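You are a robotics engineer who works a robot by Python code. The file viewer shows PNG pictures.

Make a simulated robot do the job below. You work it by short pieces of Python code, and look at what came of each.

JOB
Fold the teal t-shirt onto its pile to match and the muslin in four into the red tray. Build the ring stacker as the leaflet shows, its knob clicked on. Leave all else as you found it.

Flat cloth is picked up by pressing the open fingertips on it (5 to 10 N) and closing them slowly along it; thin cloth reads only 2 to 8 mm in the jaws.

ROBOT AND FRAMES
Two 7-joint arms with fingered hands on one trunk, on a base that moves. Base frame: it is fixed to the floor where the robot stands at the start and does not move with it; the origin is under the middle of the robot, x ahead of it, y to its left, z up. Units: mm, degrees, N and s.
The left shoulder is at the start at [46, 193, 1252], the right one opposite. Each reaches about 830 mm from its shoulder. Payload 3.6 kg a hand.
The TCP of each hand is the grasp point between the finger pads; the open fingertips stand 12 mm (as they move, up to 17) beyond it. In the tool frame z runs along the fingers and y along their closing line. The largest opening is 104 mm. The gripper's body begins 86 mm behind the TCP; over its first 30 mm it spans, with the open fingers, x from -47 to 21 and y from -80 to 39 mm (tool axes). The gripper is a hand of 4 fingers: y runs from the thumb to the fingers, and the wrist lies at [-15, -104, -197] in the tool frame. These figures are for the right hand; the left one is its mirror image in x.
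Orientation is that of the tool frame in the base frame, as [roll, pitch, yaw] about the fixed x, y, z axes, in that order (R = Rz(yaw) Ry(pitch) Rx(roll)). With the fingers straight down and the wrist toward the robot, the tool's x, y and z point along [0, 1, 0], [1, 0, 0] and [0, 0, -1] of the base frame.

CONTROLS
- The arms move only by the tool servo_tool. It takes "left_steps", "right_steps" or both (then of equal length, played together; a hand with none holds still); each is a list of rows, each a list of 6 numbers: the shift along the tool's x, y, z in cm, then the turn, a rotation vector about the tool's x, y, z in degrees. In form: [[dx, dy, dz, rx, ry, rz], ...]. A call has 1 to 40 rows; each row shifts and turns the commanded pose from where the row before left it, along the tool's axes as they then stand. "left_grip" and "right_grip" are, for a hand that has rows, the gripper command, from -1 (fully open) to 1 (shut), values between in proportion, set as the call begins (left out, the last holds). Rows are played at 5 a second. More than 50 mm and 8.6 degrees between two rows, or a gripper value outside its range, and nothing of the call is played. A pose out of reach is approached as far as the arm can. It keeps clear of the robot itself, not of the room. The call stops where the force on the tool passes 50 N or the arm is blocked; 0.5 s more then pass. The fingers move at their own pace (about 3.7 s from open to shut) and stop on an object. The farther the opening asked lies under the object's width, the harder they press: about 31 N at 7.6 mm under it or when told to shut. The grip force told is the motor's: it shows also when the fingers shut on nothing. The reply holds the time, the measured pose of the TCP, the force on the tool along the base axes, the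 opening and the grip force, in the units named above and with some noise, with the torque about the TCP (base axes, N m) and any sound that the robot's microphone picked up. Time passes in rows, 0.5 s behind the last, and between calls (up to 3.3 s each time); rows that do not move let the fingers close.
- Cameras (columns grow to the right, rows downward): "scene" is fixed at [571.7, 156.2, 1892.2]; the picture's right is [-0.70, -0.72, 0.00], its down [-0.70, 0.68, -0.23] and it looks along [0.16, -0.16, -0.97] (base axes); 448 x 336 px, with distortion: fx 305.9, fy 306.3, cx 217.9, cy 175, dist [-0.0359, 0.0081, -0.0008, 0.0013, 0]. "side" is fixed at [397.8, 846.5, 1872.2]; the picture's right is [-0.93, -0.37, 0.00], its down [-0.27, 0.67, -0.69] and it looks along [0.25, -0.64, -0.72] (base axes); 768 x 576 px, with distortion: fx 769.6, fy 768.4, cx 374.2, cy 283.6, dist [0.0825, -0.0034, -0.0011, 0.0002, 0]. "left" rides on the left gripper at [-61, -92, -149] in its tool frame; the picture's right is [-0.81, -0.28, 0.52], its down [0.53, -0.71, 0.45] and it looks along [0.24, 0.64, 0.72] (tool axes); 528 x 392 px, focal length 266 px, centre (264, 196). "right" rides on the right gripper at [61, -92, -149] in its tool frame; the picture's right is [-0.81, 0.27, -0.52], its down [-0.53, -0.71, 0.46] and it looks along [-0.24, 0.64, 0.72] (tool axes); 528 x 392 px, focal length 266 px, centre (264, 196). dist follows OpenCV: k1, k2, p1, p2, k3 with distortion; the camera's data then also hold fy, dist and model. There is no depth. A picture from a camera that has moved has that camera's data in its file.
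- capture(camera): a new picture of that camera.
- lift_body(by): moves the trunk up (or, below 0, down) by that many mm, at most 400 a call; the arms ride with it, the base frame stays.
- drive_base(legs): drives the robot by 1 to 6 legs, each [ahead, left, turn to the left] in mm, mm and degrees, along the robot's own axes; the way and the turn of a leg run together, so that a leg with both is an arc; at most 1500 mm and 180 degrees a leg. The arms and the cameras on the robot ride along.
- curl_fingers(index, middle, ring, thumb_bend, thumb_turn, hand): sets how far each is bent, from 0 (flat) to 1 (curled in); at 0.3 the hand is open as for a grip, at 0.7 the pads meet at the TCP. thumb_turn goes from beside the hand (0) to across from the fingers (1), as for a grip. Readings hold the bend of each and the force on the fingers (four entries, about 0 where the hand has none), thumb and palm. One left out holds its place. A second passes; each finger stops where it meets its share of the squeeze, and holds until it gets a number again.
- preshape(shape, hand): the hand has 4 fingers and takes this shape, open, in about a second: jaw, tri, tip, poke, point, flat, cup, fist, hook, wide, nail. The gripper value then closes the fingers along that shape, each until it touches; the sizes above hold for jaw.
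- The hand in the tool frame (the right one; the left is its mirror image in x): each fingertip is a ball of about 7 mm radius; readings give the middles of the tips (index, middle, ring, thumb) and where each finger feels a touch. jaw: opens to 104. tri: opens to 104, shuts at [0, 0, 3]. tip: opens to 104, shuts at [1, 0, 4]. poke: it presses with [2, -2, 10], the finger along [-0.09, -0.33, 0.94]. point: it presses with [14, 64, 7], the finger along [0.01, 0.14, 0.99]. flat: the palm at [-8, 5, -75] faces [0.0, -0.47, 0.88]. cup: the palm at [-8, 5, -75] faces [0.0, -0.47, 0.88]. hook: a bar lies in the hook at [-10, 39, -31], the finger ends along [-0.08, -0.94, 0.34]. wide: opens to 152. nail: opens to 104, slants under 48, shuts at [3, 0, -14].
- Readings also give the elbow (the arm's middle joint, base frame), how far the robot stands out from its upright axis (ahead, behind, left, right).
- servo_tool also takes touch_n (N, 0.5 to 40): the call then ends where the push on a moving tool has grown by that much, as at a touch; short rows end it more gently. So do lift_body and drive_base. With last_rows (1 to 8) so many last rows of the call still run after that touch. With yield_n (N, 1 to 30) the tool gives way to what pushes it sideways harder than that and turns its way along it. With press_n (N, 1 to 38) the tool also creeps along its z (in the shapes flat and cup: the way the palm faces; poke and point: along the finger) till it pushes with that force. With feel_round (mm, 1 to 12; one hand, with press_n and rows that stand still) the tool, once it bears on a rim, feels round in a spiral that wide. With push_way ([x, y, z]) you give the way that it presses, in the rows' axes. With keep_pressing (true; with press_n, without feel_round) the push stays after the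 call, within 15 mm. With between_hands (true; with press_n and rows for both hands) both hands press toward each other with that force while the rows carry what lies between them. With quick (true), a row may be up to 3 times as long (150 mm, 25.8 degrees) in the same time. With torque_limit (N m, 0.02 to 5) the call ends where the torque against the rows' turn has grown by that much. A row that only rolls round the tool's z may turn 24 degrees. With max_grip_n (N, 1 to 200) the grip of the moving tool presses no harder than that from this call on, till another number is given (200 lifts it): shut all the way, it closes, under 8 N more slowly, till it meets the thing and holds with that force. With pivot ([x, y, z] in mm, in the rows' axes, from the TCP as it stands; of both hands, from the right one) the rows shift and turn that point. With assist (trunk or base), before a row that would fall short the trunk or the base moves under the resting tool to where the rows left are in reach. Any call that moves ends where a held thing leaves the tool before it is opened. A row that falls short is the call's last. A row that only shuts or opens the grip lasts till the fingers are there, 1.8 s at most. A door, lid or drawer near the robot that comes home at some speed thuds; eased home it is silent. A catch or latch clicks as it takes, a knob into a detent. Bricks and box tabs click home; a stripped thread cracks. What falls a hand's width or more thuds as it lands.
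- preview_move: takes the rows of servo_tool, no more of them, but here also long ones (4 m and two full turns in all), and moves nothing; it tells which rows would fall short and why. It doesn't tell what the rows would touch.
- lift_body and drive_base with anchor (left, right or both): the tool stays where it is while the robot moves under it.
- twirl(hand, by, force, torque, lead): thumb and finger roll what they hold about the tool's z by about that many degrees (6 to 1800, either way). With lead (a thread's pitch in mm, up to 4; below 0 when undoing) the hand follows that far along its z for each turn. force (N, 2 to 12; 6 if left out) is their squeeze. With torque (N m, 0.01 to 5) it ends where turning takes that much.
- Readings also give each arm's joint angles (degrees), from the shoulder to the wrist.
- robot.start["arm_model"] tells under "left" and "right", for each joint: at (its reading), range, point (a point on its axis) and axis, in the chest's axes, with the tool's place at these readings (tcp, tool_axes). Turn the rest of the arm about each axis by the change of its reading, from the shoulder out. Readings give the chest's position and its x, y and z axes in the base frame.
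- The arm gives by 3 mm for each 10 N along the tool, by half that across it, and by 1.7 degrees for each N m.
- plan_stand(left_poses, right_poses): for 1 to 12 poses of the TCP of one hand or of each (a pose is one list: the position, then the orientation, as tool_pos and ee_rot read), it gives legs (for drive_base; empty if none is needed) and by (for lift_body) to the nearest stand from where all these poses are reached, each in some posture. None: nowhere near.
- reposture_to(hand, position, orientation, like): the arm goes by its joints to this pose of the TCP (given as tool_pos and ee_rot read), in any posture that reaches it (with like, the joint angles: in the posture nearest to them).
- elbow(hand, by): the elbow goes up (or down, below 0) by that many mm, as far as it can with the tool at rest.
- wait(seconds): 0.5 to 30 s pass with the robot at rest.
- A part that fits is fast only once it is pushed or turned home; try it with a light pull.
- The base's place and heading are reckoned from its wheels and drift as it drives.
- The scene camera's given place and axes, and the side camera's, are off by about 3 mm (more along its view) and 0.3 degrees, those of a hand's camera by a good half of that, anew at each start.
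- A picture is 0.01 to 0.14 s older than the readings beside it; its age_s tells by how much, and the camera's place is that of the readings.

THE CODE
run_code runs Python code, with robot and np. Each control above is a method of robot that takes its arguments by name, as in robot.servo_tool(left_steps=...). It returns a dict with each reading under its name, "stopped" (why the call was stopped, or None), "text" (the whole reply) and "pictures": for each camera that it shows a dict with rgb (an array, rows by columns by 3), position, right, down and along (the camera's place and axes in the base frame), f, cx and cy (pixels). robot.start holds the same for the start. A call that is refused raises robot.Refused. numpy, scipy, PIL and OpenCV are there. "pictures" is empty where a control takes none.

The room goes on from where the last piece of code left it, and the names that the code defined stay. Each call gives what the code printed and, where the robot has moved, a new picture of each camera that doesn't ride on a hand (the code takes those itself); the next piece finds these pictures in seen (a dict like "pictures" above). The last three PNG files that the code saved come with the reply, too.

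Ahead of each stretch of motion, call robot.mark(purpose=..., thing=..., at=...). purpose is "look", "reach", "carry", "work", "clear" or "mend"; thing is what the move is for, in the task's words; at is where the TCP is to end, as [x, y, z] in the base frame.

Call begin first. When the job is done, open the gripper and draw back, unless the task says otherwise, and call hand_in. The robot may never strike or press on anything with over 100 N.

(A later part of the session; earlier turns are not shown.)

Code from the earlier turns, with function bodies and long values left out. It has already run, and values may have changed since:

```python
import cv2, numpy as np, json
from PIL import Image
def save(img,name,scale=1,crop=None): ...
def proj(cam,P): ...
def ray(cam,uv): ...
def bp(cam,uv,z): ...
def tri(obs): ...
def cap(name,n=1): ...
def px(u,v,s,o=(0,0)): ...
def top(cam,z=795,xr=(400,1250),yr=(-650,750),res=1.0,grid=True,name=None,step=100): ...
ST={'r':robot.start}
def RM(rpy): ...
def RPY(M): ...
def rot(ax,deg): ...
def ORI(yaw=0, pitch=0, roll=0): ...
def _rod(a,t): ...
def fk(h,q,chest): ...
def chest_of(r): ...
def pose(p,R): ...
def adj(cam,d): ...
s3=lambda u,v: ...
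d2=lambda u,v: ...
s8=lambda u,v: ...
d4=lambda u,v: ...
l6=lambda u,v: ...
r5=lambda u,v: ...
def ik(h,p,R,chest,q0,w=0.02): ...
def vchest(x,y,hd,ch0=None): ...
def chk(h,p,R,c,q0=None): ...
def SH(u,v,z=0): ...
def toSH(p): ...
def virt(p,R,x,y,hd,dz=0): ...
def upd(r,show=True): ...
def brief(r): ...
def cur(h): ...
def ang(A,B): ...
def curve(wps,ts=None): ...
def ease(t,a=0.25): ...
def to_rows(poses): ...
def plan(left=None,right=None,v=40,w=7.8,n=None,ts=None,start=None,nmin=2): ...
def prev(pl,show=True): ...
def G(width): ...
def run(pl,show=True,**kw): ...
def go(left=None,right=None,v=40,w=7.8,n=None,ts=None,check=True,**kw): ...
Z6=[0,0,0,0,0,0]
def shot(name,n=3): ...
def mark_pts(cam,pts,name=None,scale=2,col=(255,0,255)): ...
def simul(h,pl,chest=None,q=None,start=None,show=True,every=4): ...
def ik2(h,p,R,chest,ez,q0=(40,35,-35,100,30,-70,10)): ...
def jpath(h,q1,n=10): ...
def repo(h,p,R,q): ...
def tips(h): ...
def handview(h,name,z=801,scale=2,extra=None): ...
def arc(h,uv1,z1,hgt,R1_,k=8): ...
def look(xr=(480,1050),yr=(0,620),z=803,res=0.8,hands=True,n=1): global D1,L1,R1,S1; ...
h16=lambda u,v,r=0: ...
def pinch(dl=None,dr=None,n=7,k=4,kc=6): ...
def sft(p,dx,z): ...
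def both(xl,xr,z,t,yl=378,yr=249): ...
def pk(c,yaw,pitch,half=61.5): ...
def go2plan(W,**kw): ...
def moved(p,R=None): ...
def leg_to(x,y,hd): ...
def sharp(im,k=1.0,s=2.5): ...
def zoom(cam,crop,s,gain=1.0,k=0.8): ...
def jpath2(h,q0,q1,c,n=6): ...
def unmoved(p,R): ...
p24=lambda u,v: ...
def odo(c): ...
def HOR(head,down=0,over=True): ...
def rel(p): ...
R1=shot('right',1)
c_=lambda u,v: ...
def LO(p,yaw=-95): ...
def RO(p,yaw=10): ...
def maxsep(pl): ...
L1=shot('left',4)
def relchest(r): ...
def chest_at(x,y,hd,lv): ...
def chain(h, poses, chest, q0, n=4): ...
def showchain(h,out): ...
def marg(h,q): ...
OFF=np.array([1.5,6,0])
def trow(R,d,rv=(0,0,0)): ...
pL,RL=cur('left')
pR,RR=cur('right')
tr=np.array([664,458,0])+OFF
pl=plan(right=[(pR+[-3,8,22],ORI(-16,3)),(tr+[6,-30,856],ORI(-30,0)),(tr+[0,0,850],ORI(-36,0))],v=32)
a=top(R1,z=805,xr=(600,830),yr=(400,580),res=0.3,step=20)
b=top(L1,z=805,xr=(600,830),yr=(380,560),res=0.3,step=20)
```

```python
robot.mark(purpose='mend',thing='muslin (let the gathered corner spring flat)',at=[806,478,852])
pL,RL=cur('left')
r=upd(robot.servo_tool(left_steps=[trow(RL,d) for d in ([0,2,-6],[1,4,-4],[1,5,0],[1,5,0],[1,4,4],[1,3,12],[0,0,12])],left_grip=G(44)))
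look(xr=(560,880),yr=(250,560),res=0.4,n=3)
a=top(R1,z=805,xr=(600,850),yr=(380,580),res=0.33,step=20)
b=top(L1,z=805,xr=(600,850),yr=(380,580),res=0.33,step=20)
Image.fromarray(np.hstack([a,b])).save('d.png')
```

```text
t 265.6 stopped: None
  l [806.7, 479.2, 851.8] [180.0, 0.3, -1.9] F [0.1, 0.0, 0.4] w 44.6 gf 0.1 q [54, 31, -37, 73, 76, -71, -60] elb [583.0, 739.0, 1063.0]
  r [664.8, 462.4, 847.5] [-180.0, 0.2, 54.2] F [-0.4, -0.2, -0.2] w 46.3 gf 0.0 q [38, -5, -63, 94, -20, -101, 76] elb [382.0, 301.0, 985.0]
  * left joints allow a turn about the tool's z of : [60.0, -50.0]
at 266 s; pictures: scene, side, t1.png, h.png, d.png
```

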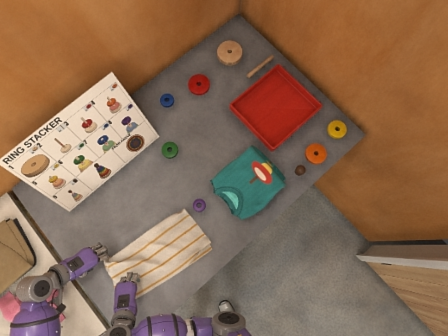

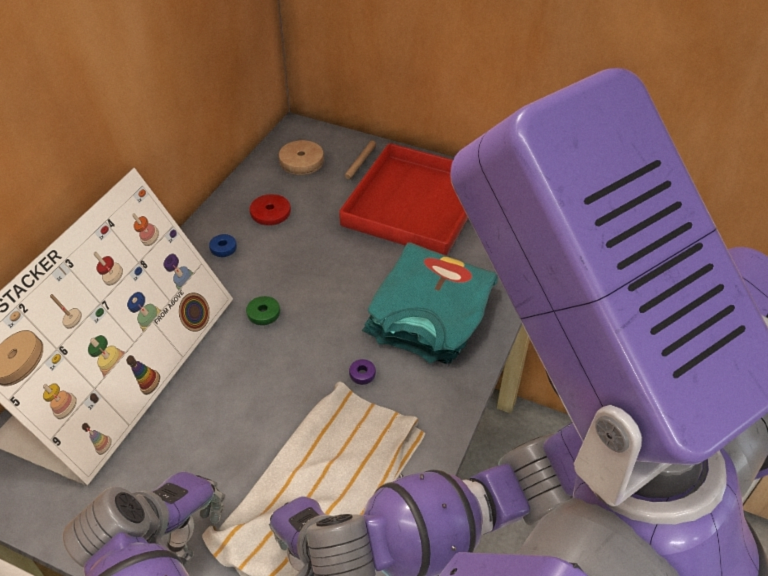

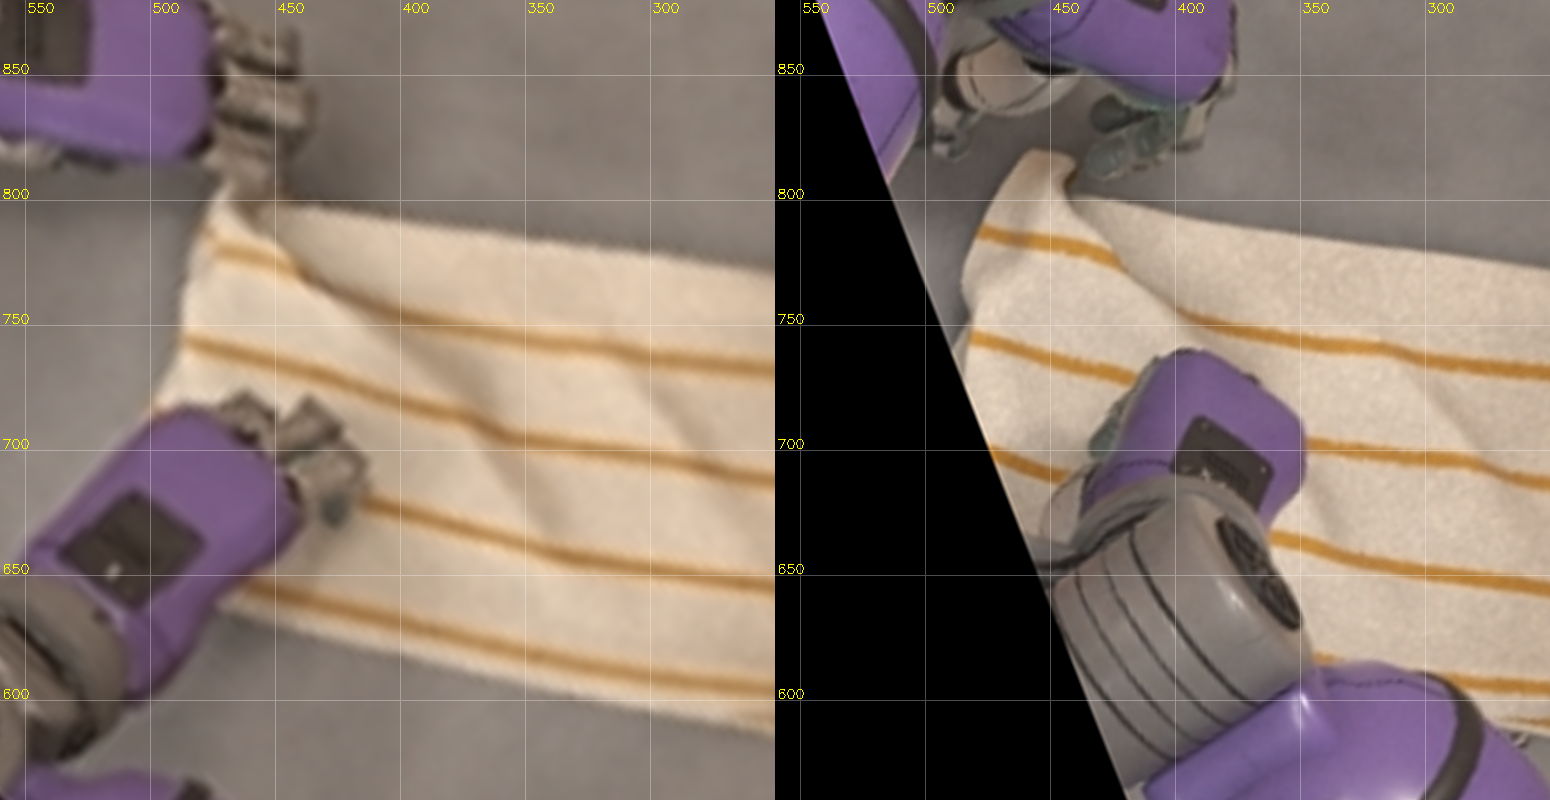

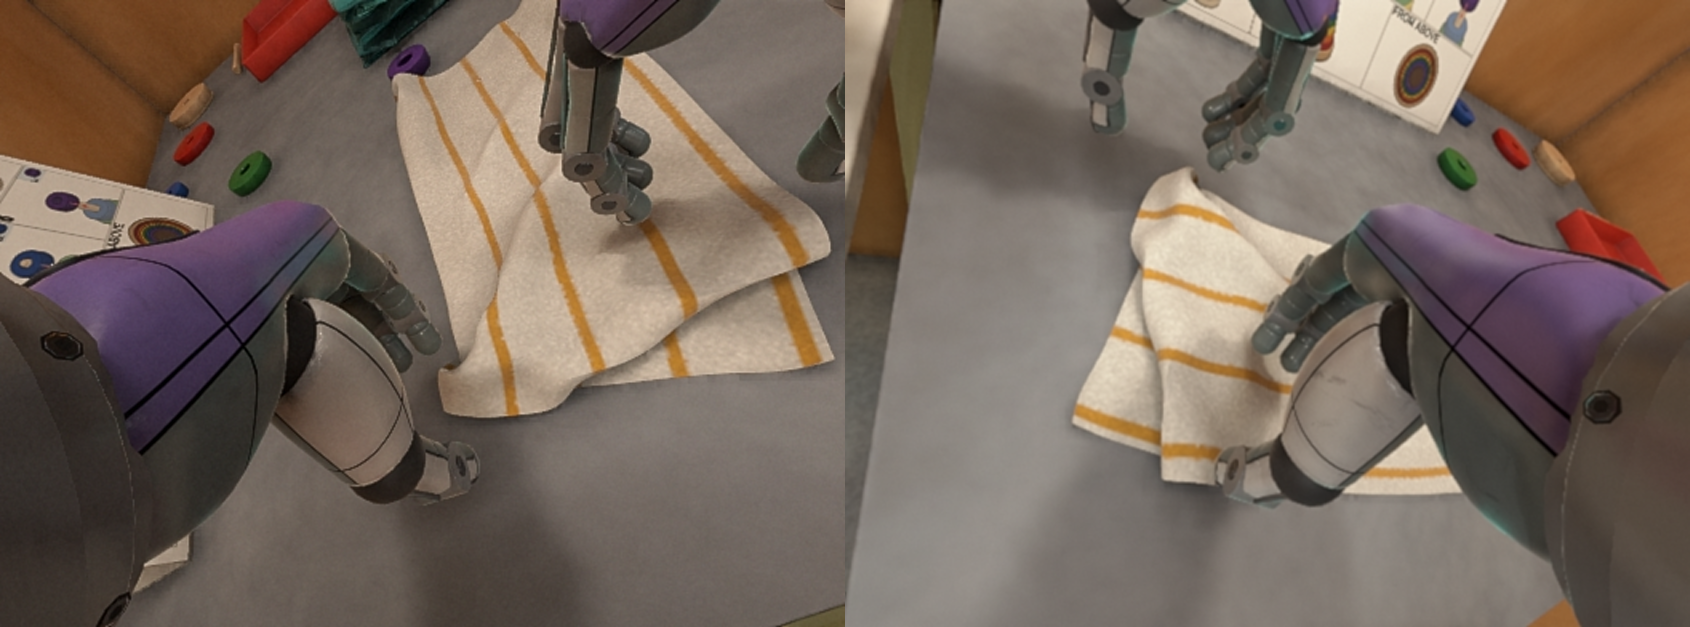

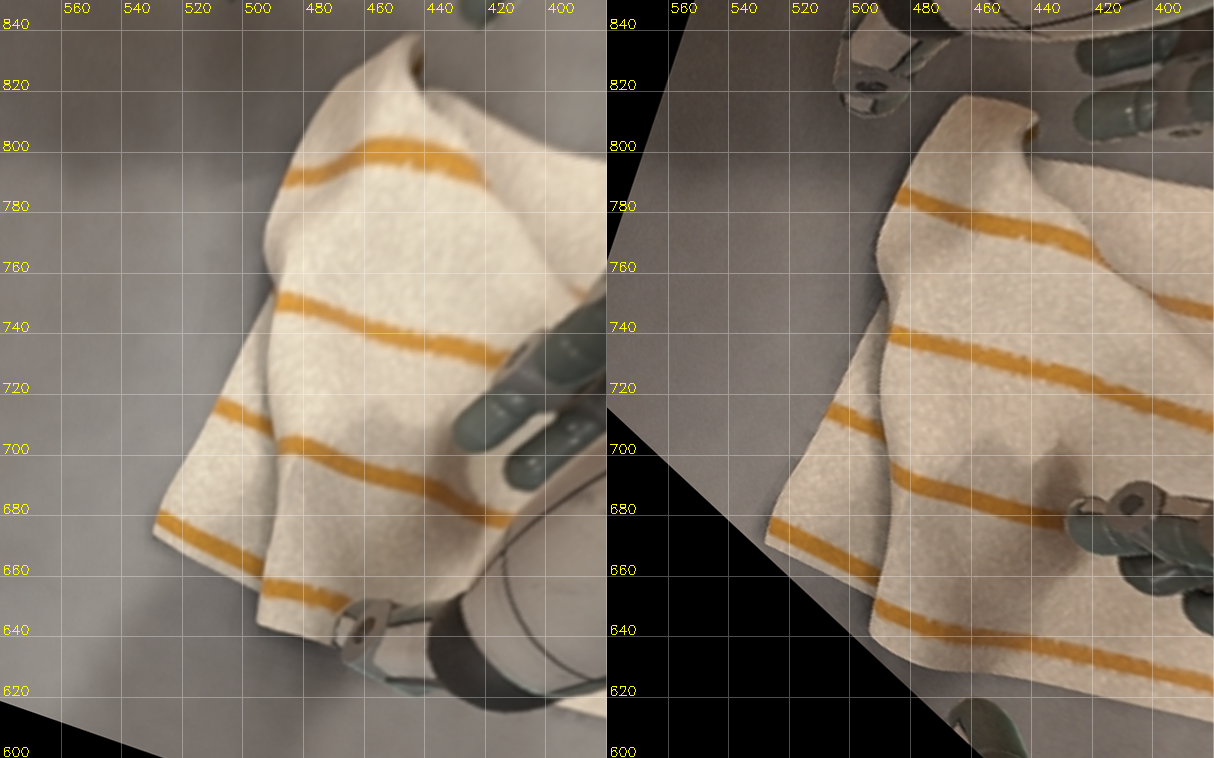

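```python
robot.mark(purpose='reach',thing='muslin (fold corner and loose corners at its left end)',at=[801,465,813])
Rr=ORI(-36,14)
th=np.array(ST['r']['right_fingertips'][3])
tgt=np.array([644,480,820.])-Rr@th
print(tgt)
pl=plan(left=[([802,466,836],ORI(-96)),([801,465,817],ORI(-97))],right=[((cur('right')[0]+tgt)/2+[0,0,2],ORI(-36,9)),(tgt,Rr)],v=20)
assert prev(pl)
run(pl)
pinch(dl=[0,0,3],n=6,k=2,kc=6)
look(xr=(560,880),yr=(250,560),res=0.4,n=3)
print(tips('right').round())
T=tips('right')[3]
Image.fromarray(np.hstack([mark_pts(R1,{'t':[T[0],T[1],803]},scale=2)[300:784,200:700],mark_pts(L1,{'t':[T[0],T[1],803]},scale=2)[100:584,556:1056]])).resize((1800,871),Image.BICUBIC).save('d.png')
```

```text
[667.96341006 462.34234988 830.41020513]
rows 3 every row is in reach
t 266.7 stopped: None
  l [801.3, 464.8, 816.1] [-179.9, -0.1, -6.7] F [0.2, -0.1, 0.0] w 44.6 gf 0.0 q [55, 27, -39, 64, 76, -70, -69] elb [584.0, 716.0, 1056.0]
  r [667.8, 462.4, 830.9] [165.9, 0.1, 54.1] F [-0.2, 0.0, 0.3] w 46.3 gf 0.1 q [42, -3, -78, 88, -27, -100, 90] elb [393.0, 288.0, 990.0]
  * left joints allow a turn about the tool's z of : [40.0, -50.0]
  * right joints allow a turn about the tool's z of : [40.0, -220.0]
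t 267.6 stopped: None
  l [801.5, 464.0, 811.9] [179.7, -0.1, -6.6] F [-0.5, 1.3, 8.9] w 44.3 gf 0.0 q [55, 26, -38, 63, 76, -69, -70] elb [583.0, 713.0, 1055.0]
  r [667.1, 462.6, 830.7] [166.1, 0.0, 54.1] F [-0.3, -0.1, 0.3] w 46.3 gf 0.1 q [42, -3, -78, 89, -27, -100, 90] elb [392.0, 288.0, 990.0]
  * left_mean force : [-0.54, 0.82, 6.68]
  * left_touch : [None, None, None, [-4.2, -34.0, 11.8]]
  * right_mean force : [-0.21, -0.08, 0.24]
  * left joints allow a turn about the tool's z of : [40.0, -50.0]
t 271.3 stopped: None
  l [802.1, 464.1, 813.3] [179.8, -0.2, -6.6] F [1.5, -0.6, 5.5] w 0.0 gf 24.7 q [55, 27, -38, 64, 76, -69, -70] elb [583.0, 714.0, 1055.0]
  r [667.4, 462.5, 831.0] [166.1, 0.0, 54.1] F [-0.1, -0.2, 0.4] w 46.3 gf 0.1 q [42, -3, -78, 89, -27, -100, 90] elb [392.0, 288.0, 990.0]
  * left_mean force : [1.04, -0.17, 5.46]
  * right_mean force : [-0.18, -0.12, 0.24]
  * left joints allow a turn about the tool's z of : [40.0, -50.0]
[[696. 449. 834.]
 [685. 436. 834.]
 [676. 424. 838.]
 [643. 480. 821.]]
at 271 s; pictures: scene, side, t1.png, h.png, d.png
```

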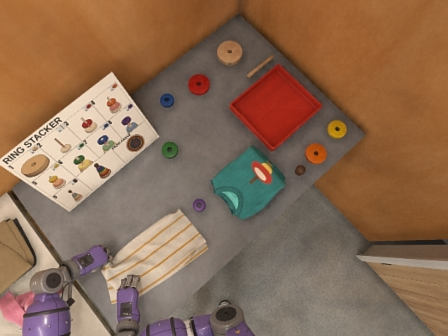

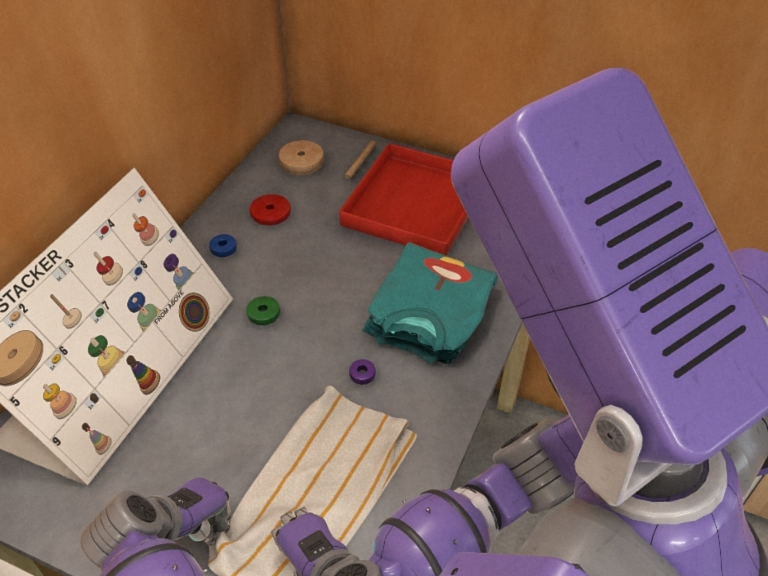

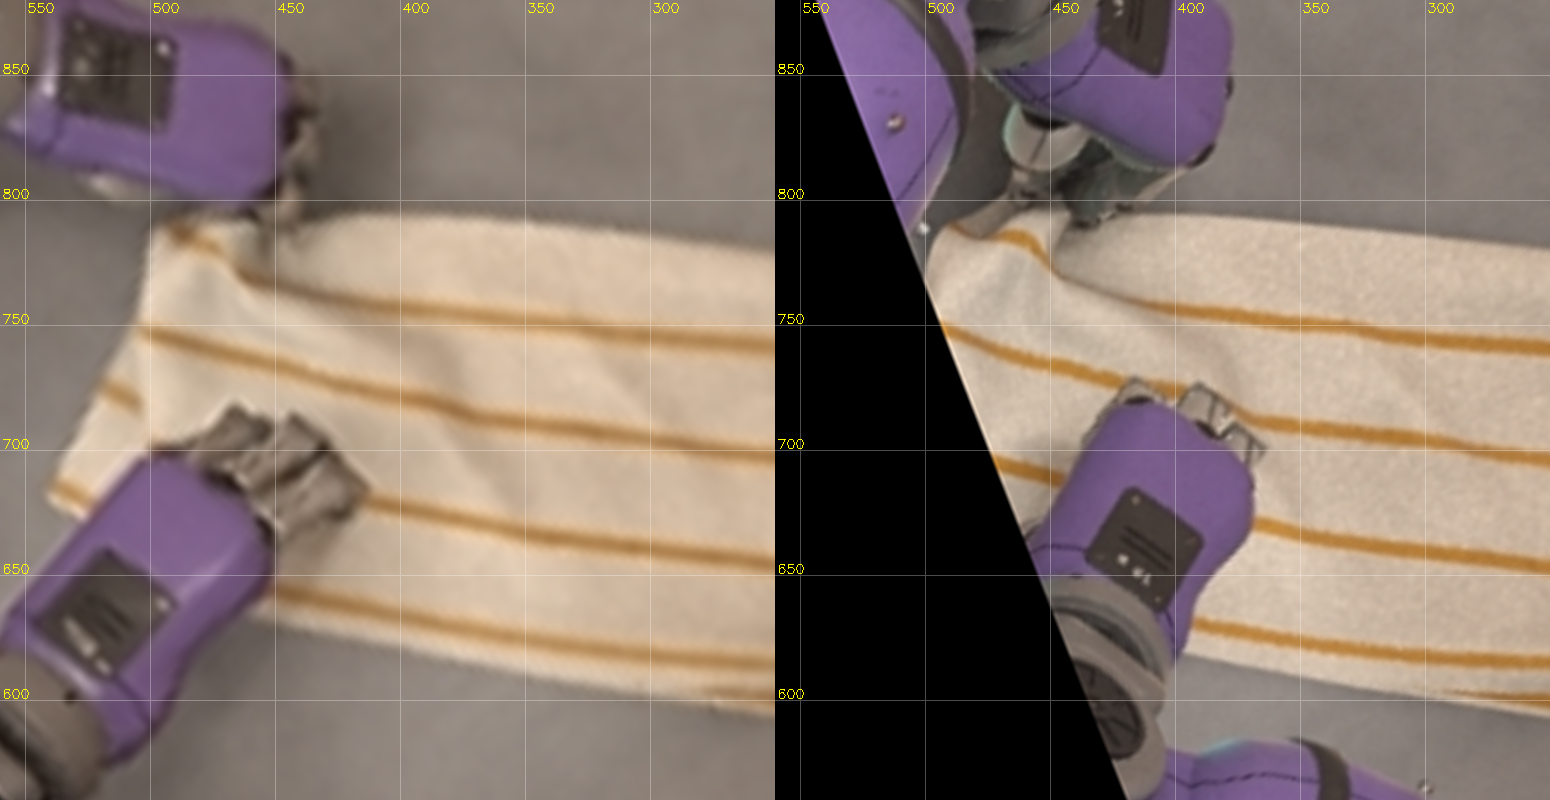

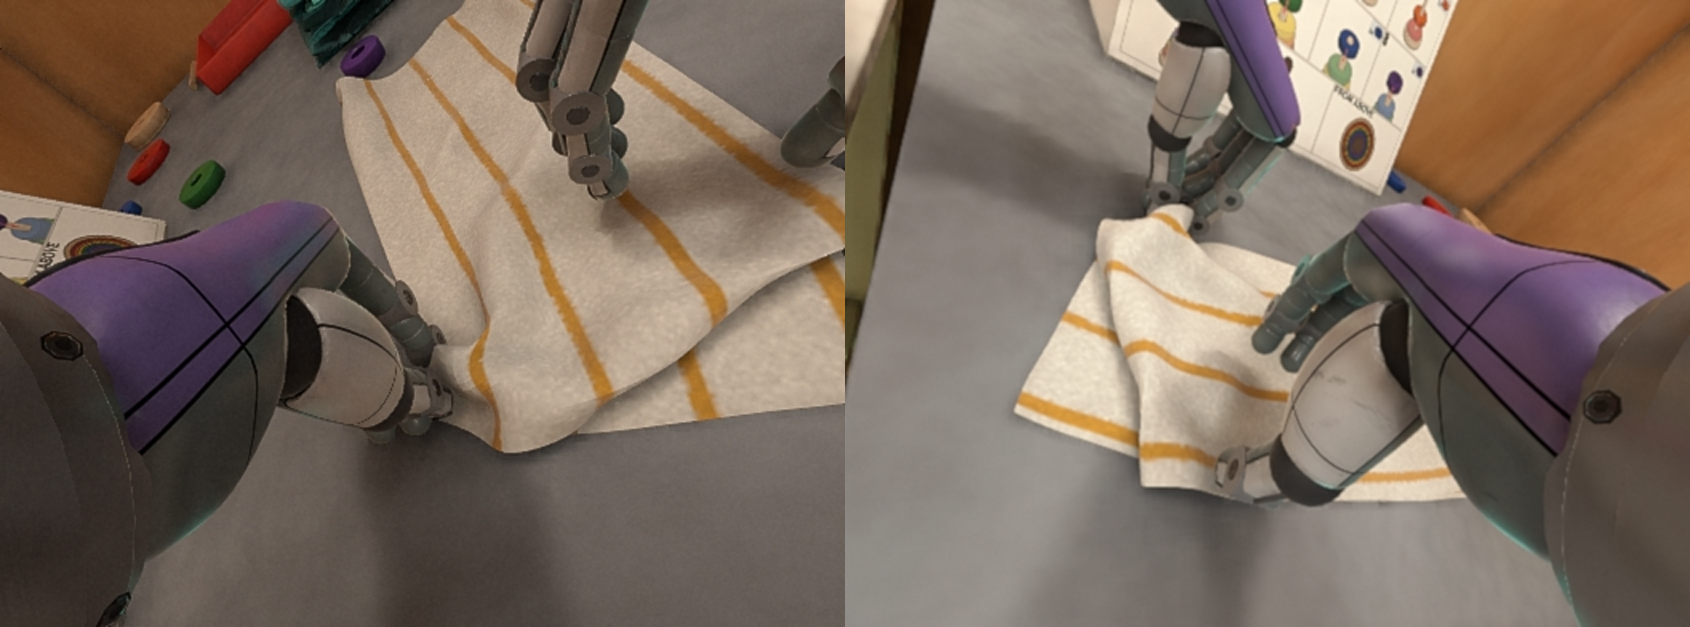

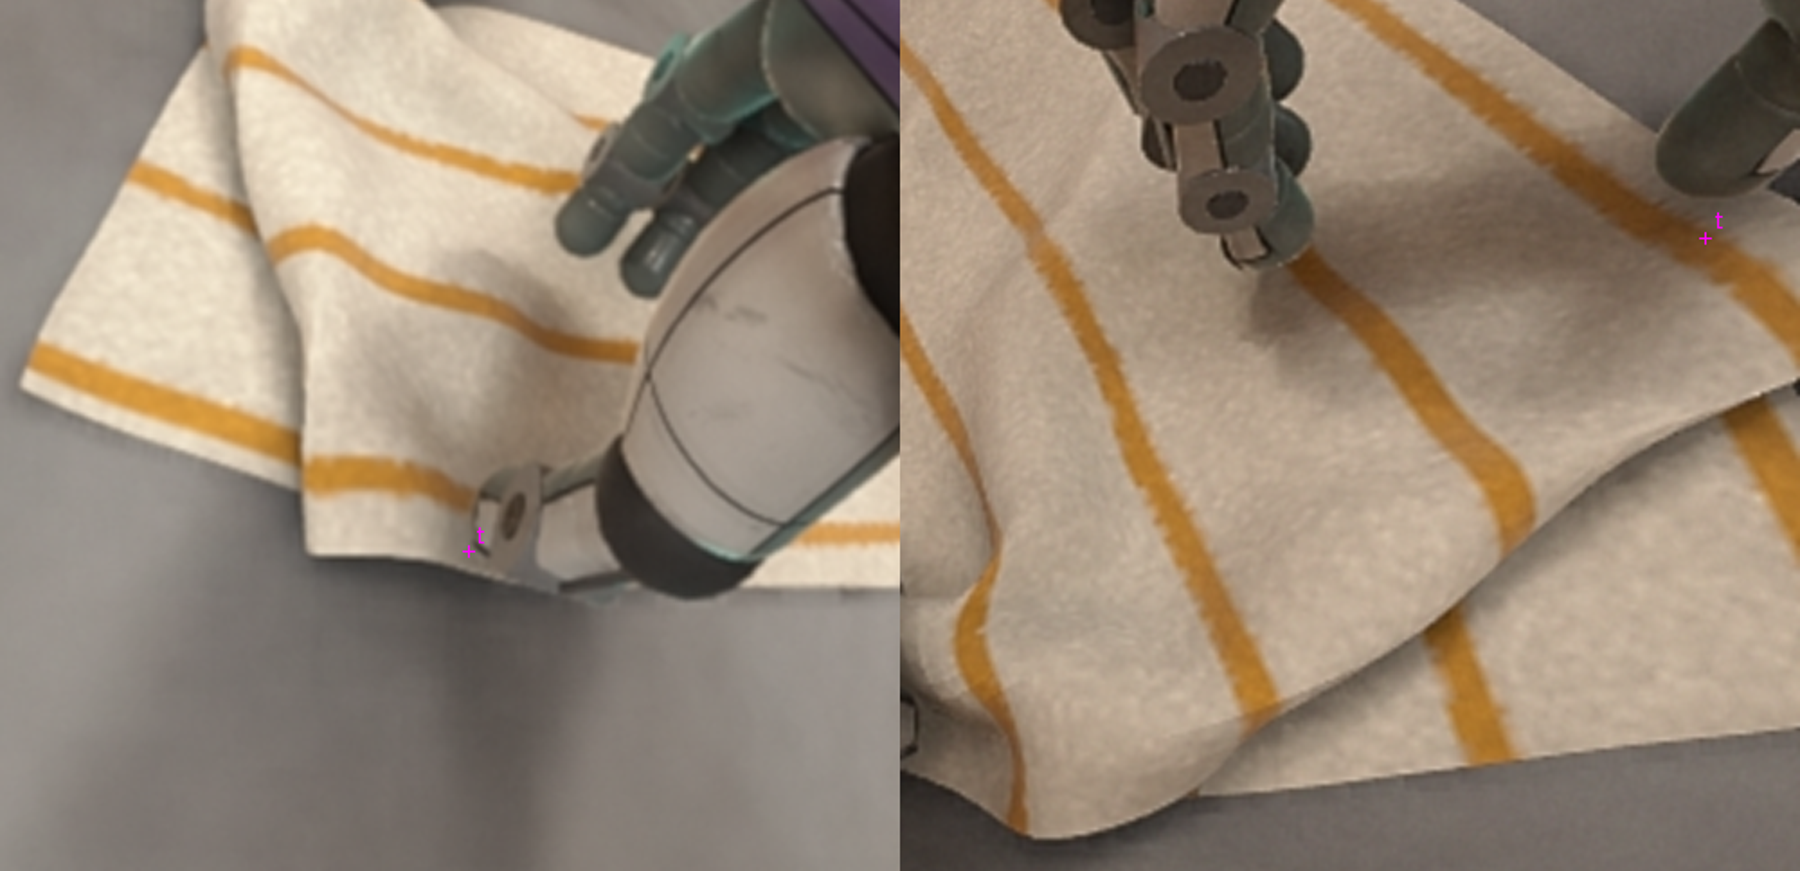

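```python
look(xr=(560,880),yr=(250,580),res=0.42,n=3)
print(cur('left')[0],cur('right')[0],ST['r']['time'])
a=top(R1,z=805,xr=(600,780),yr=(420,580),res=0.25,step=20)
b=top(L1,z=805,xr=(600,780),yr=(420,580),res=0.25,step=20)
Image.fromarray(np.hstack([a,b])).save('d.png')
```

```text
[802.1 464.1 813.3] [667.4 462.5 831. ] 271.3
at 271 s; pictures: t1.png, h.png, d.png
```

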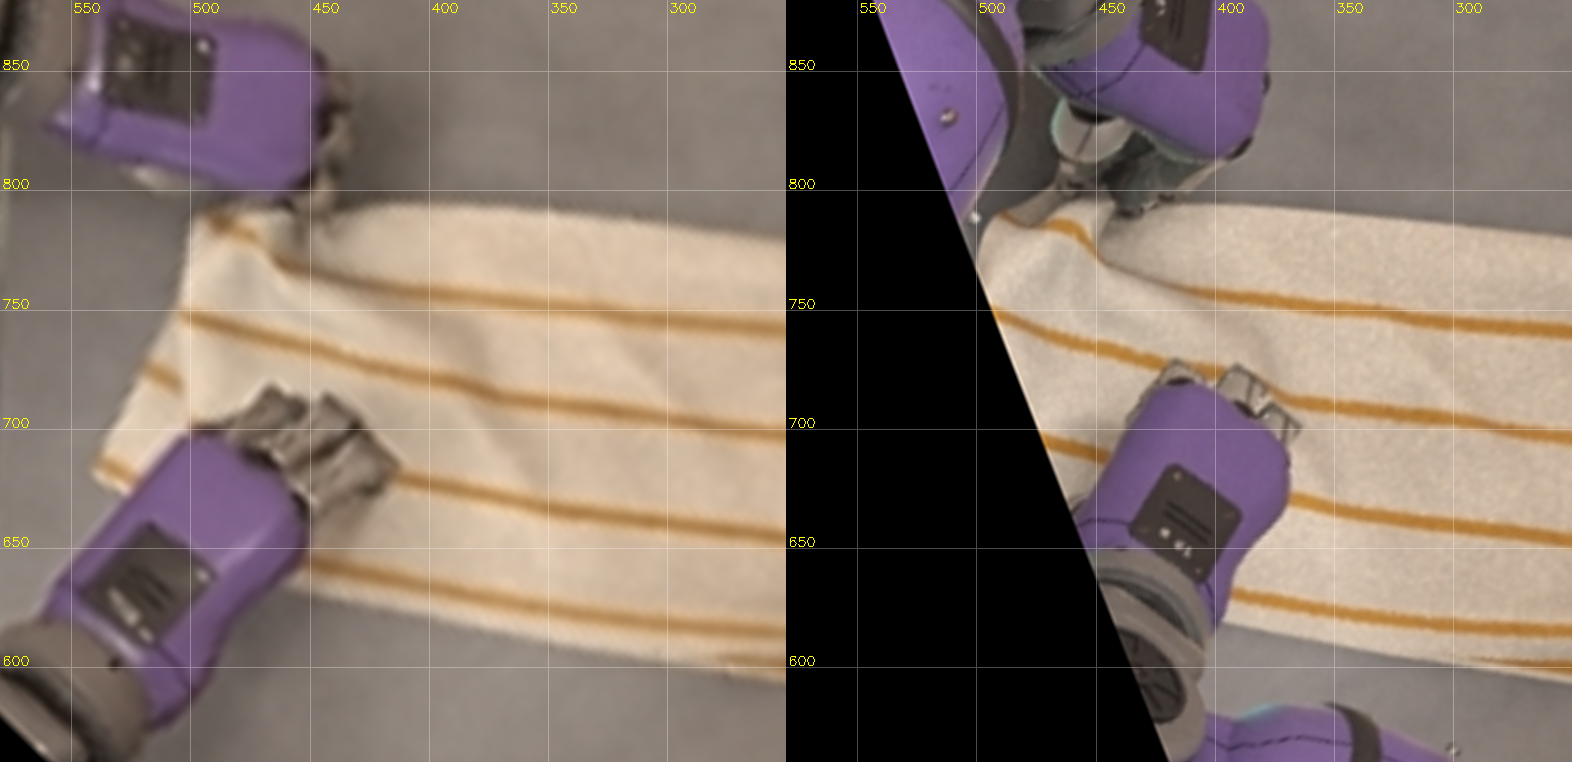

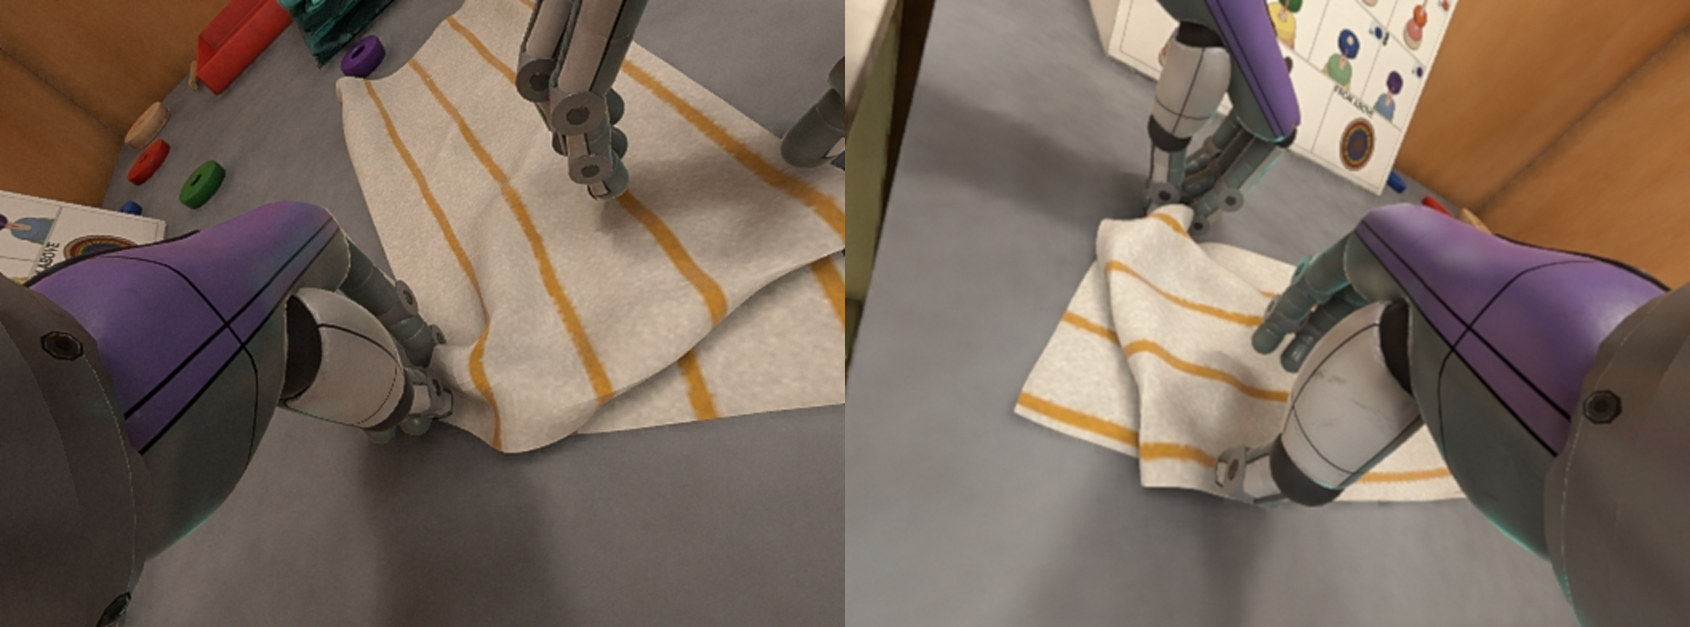

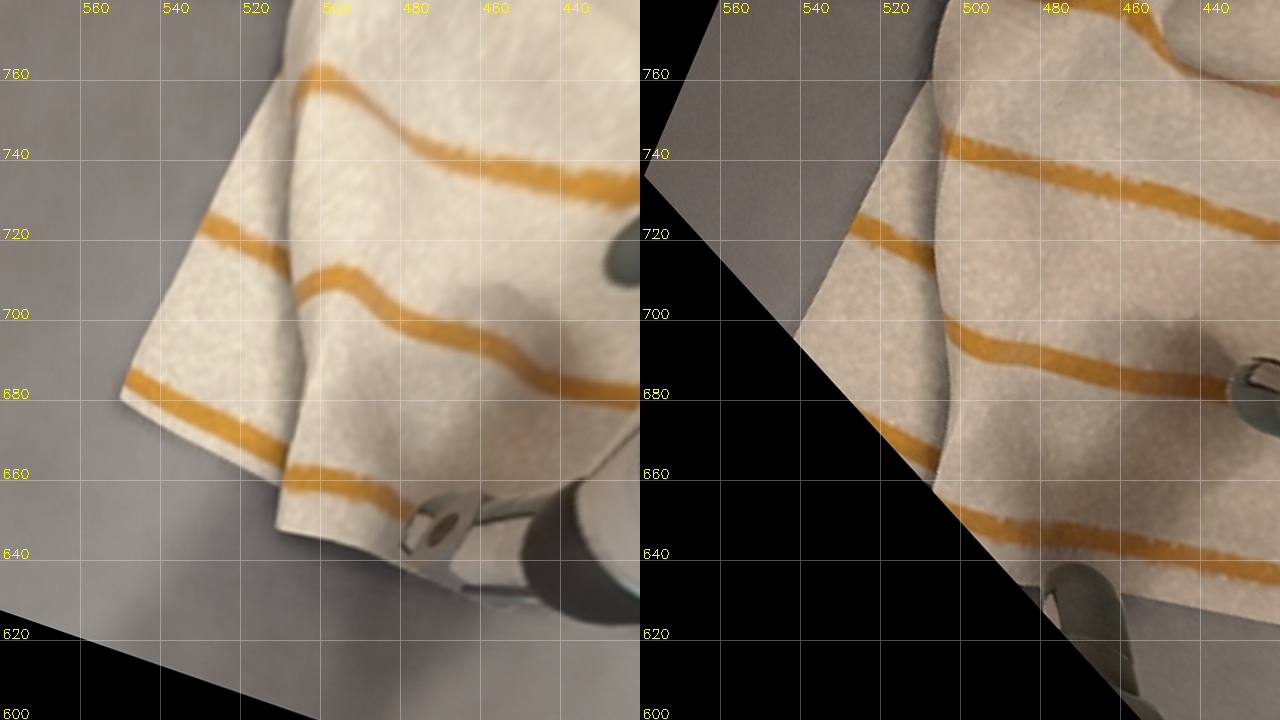

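```python
robot.mark(purpose='mend',thing='muslin (slide the top corner onto the lower one)',at=[687,508,818])
pR,RR=cur('right')
d0=np.array([645.5,492,810.5])-tips('right')[3]
rows=[trow(RR,[0.5*d0[0],0.6*d0[1],0.2*d0[2]]),trow(RR,[0.5*d0[0],0.4*d0[1],0.5*d0[2]]),trow(RR,[0,0,0.3*d0[2]])]
drag=[trow(RR,np.array([0.5,1,0])*d) for d in (3,6,7,7,6,4)]
print(prev({'right_steps':rows+drag}))
upd(robot.servo_tool(right_steps=rows))
upd(robot.servo_tool(right_steps=[Z6]*3+drag,press_n=3,push_way=[float(x) for x in RR.T@[0,0,-1]]))
print(tips('right').round())
look(xr=(560,880),yr=(150,580),res=0.5,n=3)
a=top(R1,z=805,xr=(600,780),yr=(420,580),res=0.25,step=20)
b=top(L1,z=805,xr=(600,780),yr=(420,580),res=0.25,step=20)
Image.fromarray(np.hstack([a,b])).save('d.png')
```

```text
rows 9 every row is in reach
True
t 272.2 stopped: None
  l [802.1, 464.0, 813.2] [179.8, -0.2, -6.5] F [0.9, 0.2, 7.1] w 0.0 gf 25.0 q [55, 26, -38, 63, 76, -69, -70] elb [584.0, 713.0, 1055.0]
  r [669.8, 474.8, 821.5] [166.1, 0.0, 54.2] F [0.1, -0.1, 1.5] w 46.3 gf 0.0 q [46, -5, -82, 84, -23, -100, 95] elb [408.0, 293.0, 1000.0]
  * right joints allow a turn about the tool's z of : [30.0, -120.0]
t 274.3 stopped: None
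  l [802.1, 464.0, 813.2] [179.8, -0.1, -6.6] F [0.8, -0.1, 7.7] w 0.0 gf 25.3 q [55, 26, -38, 63, 76, -69, -70] elb [584.0, 713.0, 1055.0]
  r [686.4, 507.3, 821.8] [166.2, 0.1, 54.2] F [-0.7, -0.9, 2.7] w 47.0 gf 0.1 q [46, -12, -81, 75, -23, -98, 95] elb [418.0, 329.0, 1009.0]
  * right joints allow a turn about the tool's z of : [20.0, -190.0]
[[715. 494. 825.]
 [704. 481. 825.]
 [695. 468. 829.]
 [663. 526. 811.]]
at 274 s; pictures: scene, side, t1.png, h.png, d.png
```

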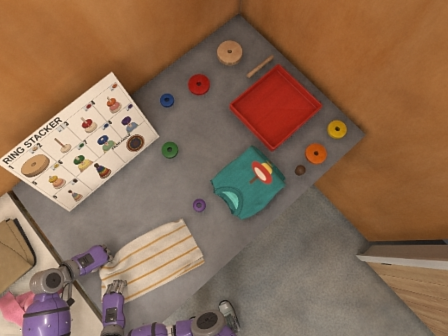

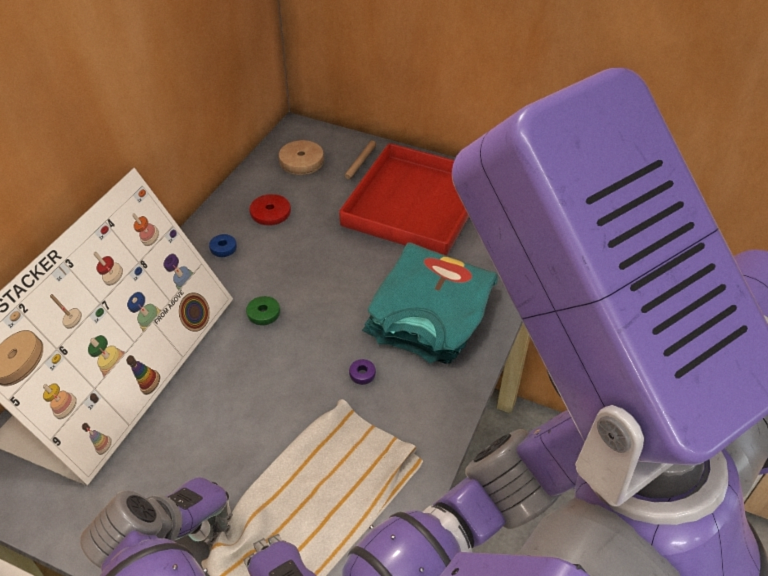

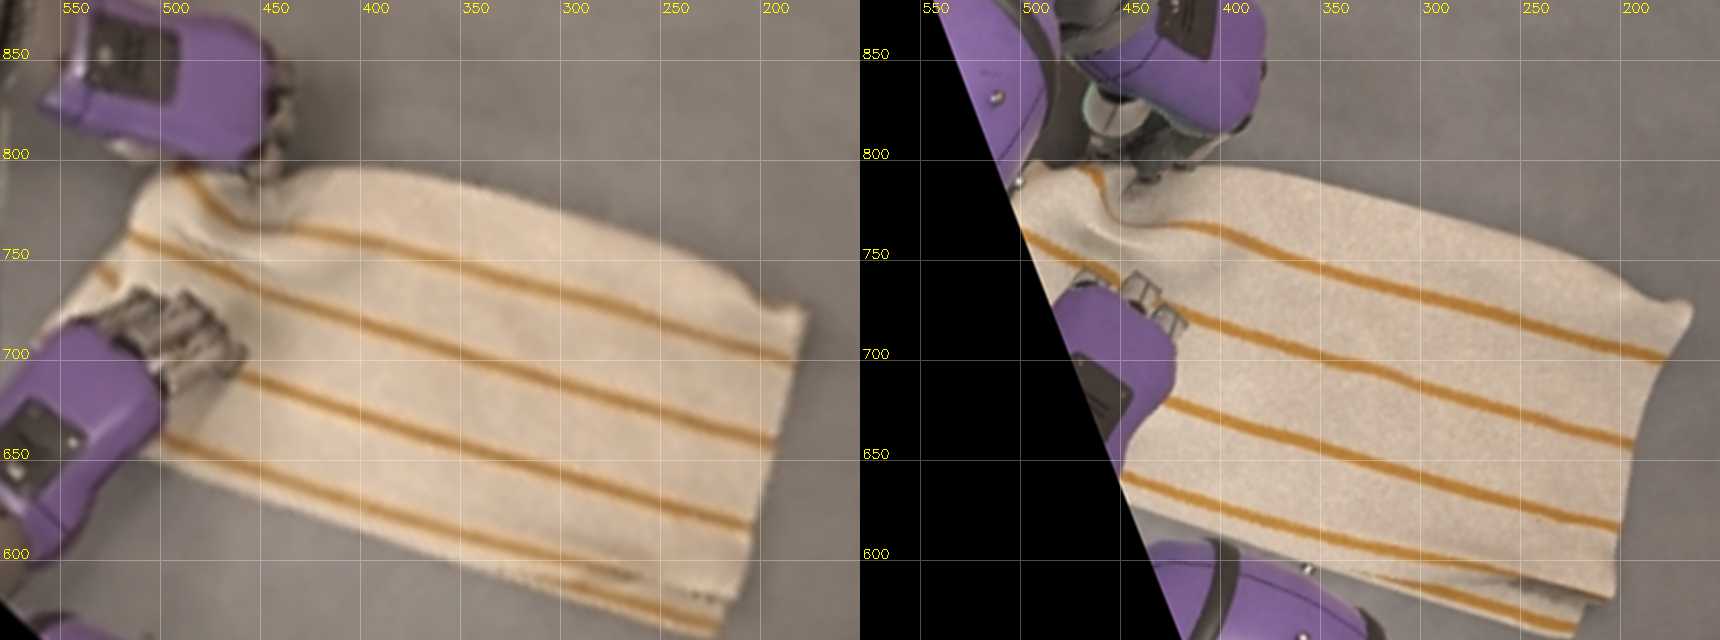

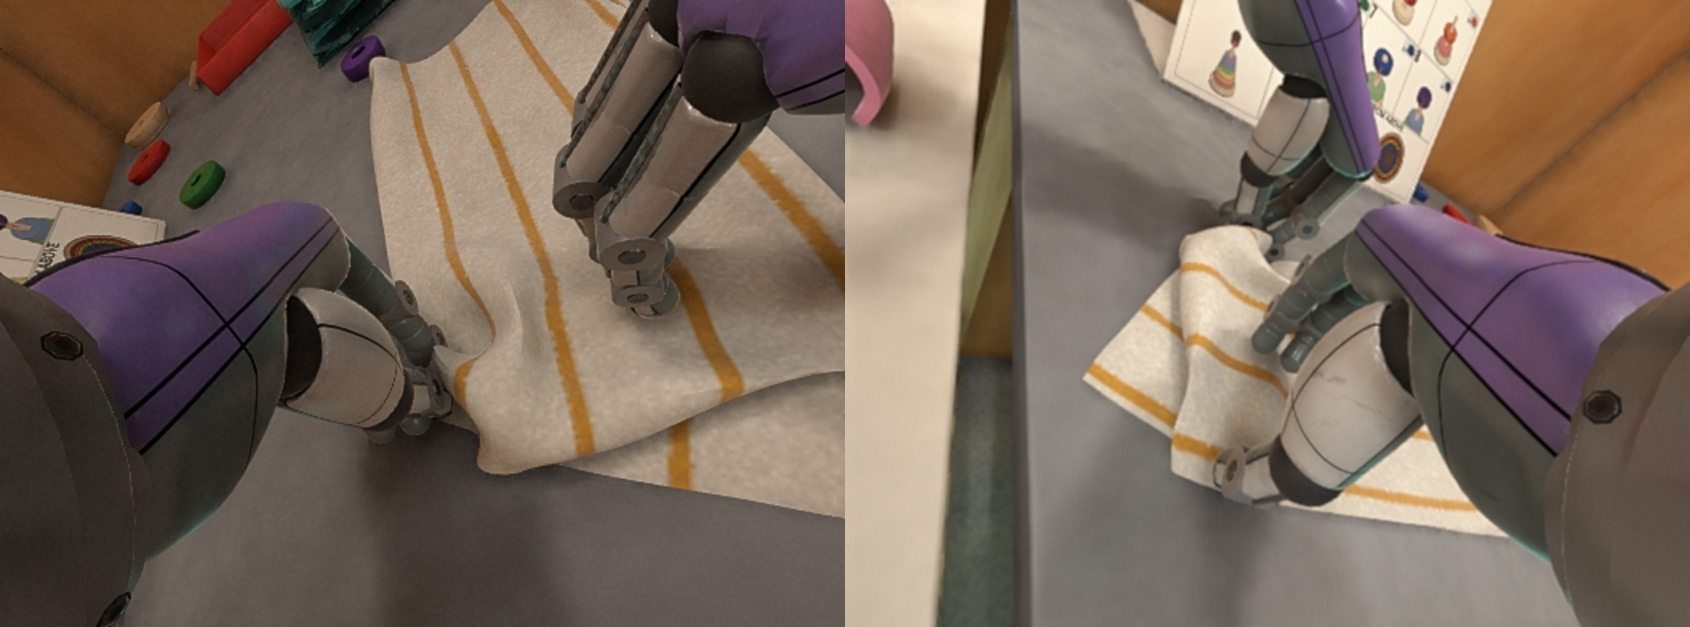

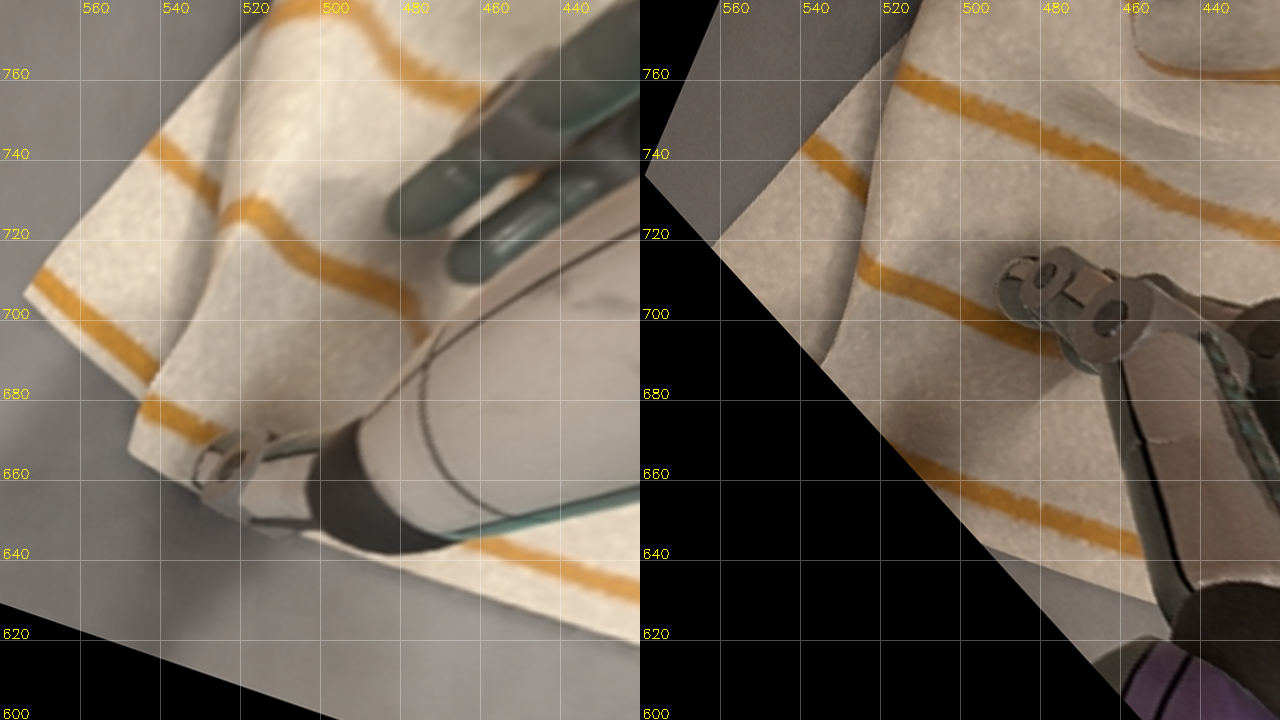

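```python
S1=shot('scene',8);D1=shot('side',8)
Image.fromarray(zoom(D1,(280,380,440,520),8)).save('d.png')
a=top(S1,z=805,xr=(530,780),yr=(130,340),res=0.28,step=20)
b=top(D1,z=805,xr=(530,780),yr=(130,340),res=0.28,step=20)
Image.fromarray(np.hstack([a,b])).save('t1.png')
Image.fromarray(zoom(L1,(200,0,400,110),7,1.2)).save('h.png')
```

```text
at 274 s; pictures: d.png, t1.png, h.png
```

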